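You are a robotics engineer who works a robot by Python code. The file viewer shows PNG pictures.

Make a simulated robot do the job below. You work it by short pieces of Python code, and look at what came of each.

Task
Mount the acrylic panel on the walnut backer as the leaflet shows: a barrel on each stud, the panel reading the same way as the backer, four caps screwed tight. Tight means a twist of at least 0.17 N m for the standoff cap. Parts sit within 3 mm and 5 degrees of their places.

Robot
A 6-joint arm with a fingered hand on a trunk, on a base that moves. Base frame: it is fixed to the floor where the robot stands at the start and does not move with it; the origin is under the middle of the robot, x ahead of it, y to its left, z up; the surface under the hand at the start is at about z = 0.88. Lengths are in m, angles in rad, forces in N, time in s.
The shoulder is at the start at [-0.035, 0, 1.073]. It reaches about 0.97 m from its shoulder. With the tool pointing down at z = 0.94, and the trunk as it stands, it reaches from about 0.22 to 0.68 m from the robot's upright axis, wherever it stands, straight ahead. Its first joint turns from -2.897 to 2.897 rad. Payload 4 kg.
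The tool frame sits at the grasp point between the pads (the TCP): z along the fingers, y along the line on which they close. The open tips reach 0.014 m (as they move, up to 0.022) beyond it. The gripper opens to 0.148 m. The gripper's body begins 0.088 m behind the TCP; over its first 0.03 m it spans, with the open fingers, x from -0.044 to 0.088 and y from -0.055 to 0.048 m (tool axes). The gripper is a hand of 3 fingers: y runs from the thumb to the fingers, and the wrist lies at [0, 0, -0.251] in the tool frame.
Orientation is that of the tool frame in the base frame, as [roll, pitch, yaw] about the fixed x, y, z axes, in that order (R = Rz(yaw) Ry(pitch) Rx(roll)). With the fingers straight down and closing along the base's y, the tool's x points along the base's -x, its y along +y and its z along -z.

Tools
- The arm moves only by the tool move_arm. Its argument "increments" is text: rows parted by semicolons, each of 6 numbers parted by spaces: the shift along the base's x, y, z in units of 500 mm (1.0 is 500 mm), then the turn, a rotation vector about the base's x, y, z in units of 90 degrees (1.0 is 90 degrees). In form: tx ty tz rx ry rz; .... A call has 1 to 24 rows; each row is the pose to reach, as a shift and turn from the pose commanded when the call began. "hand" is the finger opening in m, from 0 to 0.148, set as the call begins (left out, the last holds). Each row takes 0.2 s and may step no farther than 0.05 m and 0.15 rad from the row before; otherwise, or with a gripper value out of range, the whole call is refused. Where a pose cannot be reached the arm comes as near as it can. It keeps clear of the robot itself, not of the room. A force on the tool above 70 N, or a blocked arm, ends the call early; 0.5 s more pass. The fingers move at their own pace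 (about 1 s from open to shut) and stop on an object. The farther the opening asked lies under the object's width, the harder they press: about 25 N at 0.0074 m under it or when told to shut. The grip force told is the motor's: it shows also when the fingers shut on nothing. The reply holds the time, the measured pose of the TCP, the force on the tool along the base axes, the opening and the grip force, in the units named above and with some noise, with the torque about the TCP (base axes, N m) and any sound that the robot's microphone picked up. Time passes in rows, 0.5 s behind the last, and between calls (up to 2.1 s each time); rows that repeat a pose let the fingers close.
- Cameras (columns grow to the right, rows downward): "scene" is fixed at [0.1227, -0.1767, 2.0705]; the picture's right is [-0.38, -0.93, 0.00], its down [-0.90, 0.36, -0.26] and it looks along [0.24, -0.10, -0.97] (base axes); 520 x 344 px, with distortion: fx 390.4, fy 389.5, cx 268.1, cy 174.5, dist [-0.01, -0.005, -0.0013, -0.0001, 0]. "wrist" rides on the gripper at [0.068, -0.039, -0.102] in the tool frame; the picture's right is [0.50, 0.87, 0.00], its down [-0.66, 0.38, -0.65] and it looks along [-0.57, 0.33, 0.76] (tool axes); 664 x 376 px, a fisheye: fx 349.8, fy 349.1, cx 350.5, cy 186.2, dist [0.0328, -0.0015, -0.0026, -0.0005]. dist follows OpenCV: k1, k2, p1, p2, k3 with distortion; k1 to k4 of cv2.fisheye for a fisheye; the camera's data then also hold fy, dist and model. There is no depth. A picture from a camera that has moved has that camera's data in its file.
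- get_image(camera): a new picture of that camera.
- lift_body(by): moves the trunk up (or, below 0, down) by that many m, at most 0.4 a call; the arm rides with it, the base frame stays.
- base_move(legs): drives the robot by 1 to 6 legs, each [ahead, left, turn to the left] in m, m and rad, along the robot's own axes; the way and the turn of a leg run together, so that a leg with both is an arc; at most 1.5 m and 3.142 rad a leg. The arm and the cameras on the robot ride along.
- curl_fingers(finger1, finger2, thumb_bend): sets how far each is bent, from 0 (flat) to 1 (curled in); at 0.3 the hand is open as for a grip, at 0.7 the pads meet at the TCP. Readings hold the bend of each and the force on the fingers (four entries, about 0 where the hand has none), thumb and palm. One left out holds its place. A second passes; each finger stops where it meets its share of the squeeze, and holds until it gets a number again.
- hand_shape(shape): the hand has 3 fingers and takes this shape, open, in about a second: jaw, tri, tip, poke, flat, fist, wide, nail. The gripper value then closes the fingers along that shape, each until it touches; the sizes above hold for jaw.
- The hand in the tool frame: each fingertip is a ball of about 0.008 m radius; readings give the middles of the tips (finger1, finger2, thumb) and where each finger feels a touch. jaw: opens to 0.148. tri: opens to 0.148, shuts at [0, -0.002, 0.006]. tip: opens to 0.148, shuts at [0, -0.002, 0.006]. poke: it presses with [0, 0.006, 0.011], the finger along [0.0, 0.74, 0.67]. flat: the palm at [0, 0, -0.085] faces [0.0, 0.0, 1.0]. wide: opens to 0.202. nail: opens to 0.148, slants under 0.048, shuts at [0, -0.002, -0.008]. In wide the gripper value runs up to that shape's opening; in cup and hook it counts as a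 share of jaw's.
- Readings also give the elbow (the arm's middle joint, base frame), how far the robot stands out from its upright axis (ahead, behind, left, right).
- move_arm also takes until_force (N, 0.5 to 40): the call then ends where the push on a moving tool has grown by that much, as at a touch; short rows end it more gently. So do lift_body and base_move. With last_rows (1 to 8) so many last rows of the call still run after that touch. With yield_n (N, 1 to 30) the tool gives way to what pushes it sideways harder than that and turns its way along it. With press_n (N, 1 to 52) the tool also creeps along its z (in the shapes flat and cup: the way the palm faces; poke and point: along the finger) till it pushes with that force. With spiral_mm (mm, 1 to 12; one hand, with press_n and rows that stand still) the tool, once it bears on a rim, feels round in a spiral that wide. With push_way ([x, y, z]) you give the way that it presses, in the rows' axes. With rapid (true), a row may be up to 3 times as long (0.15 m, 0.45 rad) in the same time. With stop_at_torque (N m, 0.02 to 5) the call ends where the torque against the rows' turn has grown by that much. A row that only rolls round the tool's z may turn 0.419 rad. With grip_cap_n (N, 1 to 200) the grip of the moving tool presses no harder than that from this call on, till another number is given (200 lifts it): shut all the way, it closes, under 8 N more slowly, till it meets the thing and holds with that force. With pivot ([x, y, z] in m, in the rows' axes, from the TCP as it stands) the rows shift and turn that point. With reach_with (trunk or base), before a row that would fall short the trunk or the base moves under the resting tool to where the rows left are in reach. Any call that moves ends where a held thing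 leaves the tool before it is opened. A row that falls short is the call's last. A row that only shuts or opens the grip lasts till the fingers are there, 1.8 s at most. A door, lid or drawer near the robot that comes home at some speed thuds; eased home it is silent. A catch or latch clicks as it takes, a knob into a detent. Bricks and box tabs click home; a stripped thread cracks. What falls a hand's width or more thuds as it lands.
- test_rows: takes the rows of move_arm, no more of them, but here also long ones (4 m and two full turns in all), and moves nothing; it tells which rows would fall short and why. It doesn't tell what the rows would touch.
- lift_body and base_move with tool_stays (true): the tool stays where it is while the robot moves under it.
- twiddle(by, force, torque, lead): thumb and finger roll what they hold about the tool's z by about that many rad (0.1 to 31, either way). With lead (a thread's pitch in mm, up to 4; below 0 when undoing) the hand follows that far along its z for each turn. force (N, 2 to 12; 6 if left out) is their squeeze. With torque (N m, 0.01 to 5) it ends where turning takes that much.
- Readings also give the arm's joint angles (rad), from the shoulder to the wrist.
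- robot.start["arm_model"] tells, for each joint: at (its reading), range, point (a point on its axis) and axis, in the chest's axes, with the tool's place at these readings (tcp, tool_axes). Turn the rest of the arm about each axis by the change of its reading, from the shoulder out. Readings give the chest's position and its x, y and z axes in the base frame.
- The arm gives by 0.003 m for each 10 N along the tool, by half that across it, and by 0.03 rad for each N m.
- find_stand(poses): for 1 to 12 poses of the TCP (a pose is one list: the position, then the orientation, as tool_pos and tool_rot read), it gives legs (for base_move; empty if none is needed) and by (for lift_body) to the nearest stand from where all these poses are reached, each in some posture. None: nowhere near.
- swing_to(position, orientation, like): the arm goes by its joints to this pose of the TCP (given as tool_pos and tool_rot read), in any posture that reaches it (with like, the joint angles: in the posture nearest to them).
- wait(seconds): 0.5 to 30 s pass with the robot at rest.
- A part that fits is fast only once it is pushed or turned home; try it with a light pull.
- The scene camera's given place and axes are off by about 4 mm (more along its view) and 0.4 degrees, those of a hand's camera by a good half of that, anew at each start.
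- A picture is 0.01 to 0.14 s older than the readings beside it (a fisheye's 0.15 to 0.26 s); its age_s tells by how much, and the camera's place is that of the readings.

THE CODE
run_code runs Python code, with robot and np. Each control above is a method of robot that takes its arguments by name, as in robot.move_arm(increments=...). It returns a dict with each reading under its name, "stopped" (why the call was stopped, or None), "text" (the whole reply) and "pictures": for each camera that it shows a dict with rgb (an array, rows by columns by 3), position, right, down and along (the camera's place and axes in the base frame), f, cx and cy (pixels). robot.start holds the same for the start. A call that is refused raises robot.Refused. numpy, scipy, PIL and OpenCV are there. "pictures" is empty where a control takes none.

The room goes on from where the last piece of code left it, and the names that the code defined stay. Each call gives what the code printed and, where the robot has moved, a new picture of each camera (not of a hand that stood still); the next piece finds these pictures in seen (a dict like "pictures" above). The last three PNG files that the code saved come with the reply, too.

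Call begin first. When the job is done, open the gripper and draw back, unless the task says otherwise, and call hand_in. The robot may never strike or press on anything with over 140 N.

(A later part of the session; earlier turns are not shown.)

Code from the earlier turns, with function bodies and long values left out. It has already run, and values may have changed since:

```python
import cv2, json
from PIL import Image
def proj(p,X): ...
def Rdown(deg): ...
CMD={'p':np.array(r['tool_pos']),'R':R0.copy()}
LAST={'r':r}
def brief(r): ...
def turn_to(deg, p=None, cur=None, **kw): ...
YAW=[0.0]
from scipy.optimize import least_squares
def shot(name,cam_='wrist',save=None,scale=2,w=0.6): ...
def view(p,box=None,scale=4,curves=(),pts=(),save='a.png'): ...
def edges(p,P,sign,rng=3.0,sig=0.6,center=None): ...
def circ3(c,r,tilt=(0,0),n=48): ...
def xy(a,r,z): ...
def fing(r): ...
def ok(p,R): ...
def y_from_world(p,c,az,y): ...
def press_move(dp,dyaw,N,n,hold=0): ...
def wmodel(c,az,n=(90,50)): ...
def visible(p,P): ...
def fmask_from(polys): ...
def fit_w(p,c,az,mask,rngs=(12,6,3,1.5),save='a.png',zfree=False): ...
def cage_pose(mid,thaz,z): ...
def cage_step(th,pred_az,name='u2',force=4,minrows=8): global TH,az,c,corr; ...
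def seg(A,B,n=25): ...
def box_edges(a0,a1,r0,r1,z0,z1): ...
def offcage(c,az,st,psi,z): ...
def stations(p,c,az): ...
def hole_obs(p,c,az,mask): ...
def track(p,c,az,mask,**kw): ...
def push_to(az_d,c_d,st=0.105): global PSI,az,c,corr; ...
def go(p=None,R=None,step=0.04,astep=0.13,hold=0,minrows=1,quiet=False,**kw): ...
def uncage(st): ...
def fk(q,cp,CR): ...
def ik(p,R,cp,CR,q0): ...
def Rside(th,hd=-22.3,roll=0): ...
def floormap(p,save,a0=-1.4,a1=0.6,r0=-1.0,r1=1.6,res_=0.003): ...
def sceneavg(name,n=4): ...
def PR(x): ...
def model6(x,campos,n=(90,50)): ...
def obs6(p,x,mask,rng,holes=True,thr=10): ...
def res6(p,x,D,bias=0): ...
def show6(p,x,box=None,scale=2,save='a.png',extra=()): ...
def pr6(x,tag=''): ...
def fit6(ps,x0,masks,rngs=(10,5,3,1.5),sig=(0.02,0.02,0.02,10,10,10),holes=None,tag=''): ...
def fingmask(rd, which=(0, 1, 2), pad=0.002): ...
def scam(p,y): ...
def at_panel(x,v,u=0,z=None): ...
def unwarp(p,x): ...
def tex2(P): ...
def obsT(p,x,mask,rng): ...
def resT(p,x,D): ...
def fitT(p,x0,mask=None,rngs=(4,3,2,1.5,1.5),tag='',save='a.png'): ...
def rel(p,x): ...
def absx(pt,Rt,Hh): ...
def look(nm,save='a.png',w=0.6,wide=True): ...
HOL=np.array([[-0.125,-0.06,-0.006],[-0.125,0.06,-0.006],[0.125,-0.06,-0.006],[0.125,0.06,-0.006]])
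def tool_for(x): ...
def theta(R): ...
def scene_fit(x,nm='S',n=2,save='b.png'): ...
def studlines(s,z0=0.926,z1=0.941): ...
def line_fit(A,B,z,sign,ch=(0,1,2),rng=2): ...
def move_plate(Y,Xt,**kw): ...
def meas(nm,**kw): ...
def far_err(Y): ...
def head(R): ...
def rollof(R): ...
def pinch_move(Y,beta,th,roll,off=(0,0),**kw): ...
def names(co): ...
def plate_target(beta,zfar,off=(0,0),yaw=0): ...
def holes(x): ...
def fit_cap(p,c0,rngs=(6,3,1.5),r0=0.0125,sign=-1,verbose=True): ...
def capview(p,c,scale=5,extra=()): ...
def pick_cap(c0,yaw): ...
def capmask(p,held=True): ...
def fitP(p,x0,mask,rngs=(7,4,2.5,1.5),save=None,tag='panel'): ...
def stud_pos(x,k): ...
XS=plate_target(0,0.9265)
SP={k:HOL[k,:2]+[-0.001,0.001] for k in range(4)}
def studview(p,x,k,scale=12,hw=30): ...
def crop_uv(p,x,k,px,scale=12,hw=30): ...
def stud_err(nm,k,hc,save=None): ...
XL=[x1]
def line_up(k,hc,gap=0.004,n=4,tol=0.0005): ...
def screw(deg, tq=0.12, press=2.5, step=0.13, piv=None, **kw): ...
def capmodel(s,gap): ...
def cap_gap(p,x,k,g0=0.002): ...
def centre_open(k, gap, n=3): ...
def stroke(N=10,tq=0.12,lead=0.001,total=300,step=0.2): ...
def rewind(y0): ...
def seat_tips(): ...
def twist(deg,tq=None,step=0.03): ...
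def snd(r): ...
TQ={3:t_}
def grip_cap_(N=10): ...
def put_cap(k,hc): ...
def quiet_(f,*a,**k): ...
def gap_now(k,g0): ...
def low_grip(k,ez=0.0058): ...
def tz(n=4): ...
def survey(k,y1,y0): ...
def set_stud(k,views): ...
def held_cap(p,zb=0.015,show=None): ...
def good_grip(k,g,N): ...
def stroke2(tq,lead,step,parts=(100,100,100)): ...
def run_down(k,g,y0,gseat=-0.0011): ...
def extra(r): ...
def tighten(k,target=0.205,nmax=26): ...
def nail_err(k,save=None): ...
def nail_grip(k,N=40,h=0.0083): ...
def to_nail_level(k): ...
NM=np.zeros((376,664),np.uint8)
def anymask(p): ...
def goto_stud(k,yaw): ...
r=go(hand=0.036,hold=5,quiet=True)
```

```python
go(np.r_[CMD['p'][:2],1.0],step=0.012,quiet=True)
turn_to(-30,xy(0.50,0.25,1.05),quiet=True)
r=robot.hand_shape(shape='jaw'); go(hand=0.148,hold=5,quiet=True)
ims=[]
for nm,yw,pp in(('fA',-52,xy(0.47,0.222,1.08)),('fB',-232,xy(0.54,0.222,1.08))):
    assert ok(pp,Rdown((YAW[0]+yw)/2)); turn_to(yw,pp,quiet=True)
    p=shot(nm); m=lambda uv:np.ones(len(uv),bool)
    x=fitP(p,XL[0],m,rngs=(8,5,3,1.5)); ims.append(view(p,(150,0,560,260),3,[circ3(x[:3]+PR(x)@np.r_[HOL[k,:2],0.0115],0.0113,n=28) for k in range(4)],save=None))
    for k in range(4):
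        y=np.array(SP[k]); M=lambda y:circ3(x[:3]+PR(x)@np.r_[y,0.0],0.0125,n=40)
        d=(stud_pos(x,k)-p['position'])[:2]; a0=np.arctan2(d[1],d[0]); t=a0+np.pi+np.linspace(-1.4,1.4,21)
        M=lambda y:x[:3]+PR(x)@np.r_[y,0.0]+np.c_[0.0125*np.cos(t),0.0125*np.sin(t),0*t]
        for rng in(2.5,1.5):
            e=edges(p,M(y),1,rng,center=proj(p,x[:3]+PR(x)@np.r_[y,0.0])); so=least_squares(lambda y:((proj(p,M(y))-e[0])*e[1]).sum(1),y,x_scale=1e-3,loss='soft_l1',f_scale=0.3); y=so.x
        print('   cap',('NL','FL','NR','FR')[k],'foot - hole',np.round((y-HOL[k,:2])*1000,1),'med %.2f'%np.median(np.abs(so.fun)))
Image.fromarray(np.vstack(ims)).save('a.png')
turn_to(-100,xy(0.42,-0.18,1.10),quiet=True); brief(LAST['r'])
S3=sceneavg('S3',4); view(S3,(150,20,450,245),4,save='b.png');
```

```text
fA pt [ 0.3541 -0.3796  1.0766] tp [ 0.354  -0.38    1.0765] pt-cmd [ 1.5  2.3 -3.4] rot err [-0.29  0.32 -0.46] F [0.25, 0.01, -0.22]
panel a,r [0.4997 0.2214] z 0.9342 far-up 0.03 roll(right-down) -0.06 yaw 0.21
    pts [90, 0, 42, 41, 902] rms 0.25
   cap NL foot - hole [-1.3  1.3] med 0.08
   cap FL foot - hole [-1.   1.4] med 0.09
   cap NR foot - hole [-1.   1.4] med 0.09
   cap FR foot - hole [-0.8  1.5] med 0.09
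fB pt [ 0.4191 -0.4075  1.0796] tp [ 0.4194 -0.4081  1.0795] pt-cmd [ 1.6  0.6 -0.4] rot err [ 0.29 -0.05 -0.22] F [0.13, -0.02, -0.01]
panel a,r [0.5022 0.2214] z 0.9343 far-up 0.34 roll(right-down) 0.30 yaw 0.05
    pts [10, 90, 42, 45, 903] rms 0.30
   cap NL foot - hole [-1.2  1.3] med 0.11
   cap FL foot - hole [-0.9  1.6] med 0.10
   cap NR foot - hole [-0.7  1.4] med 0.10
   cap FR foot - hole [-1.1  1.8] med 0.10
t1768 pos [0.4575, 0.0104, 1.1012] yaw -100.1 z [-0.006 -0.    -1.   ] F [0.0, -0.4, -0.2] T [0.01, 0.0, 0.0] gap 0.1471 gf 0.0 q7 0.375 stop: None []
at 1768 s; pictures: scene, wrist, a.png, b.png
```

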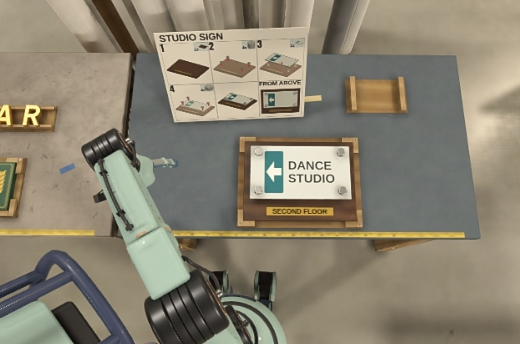

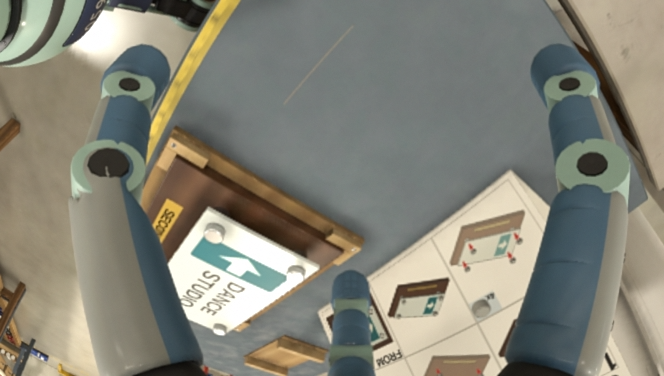

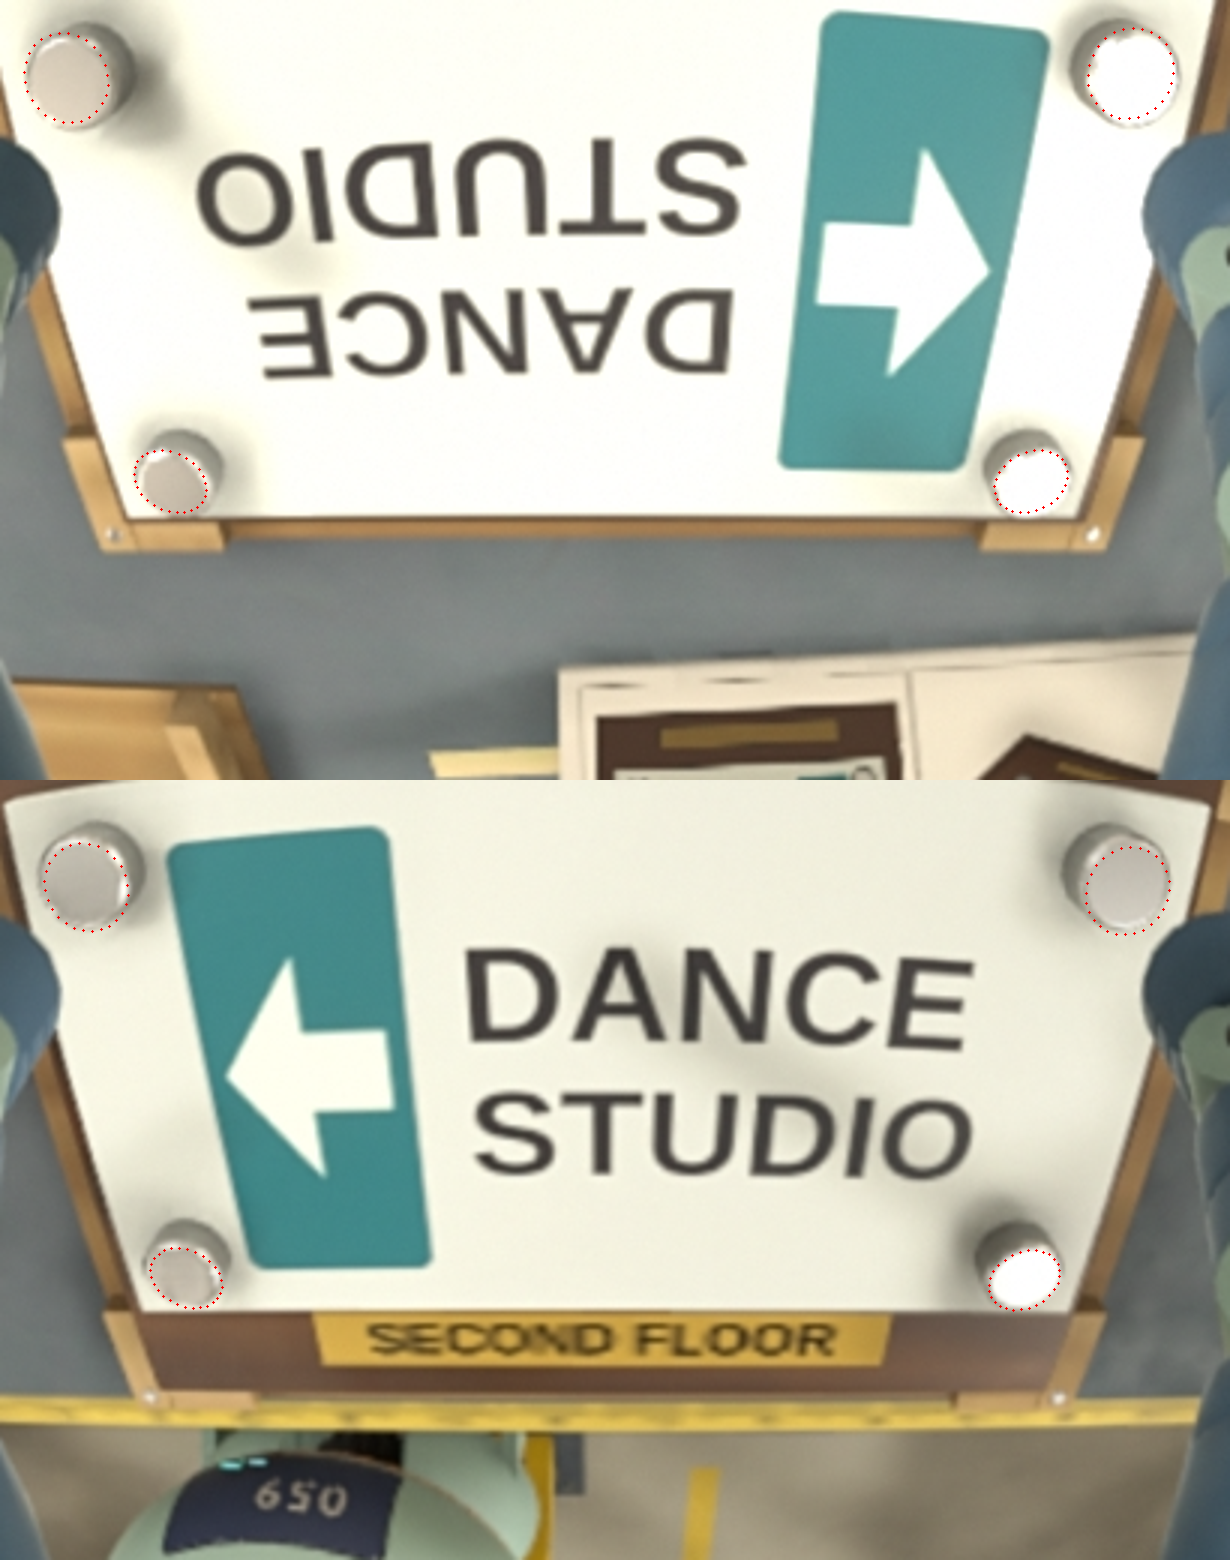

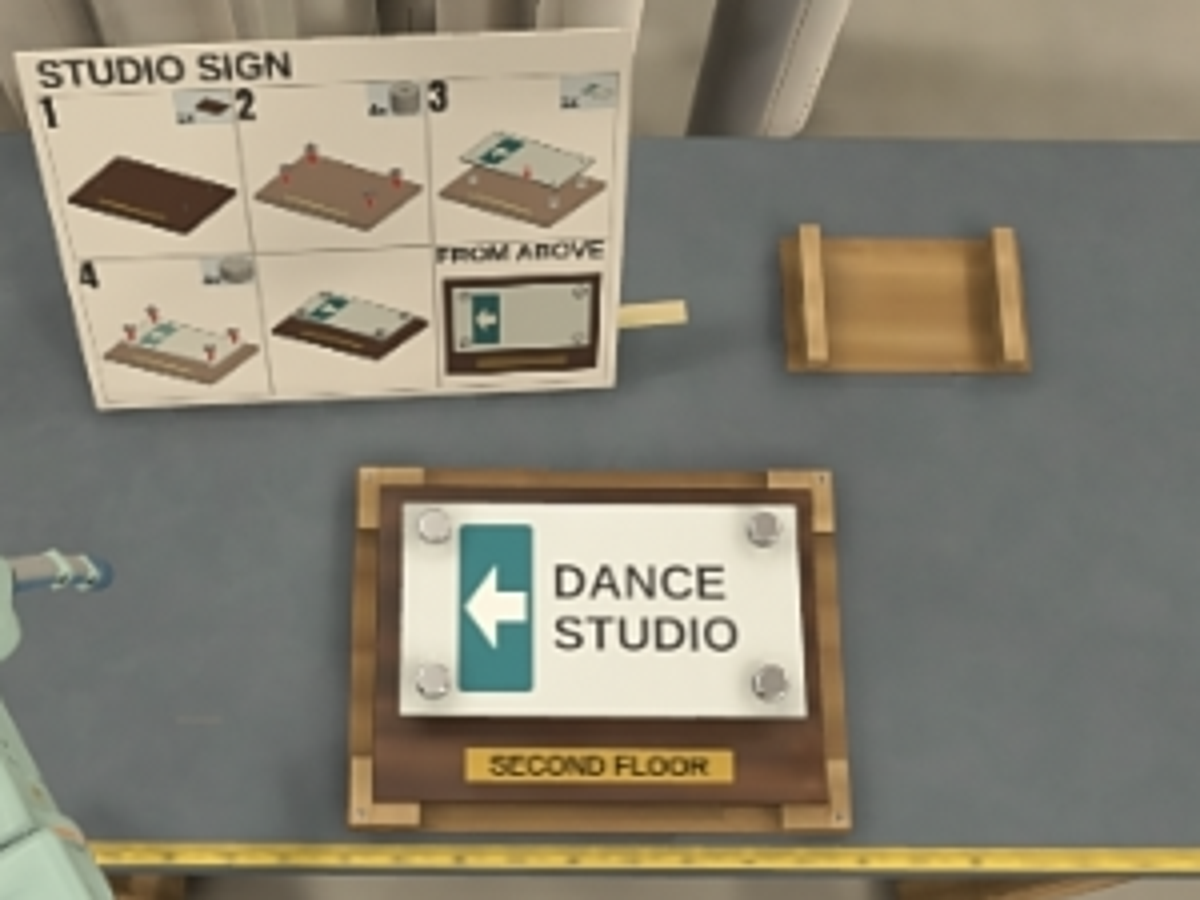

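Request:
hand_in()

```text
Handed in.
```

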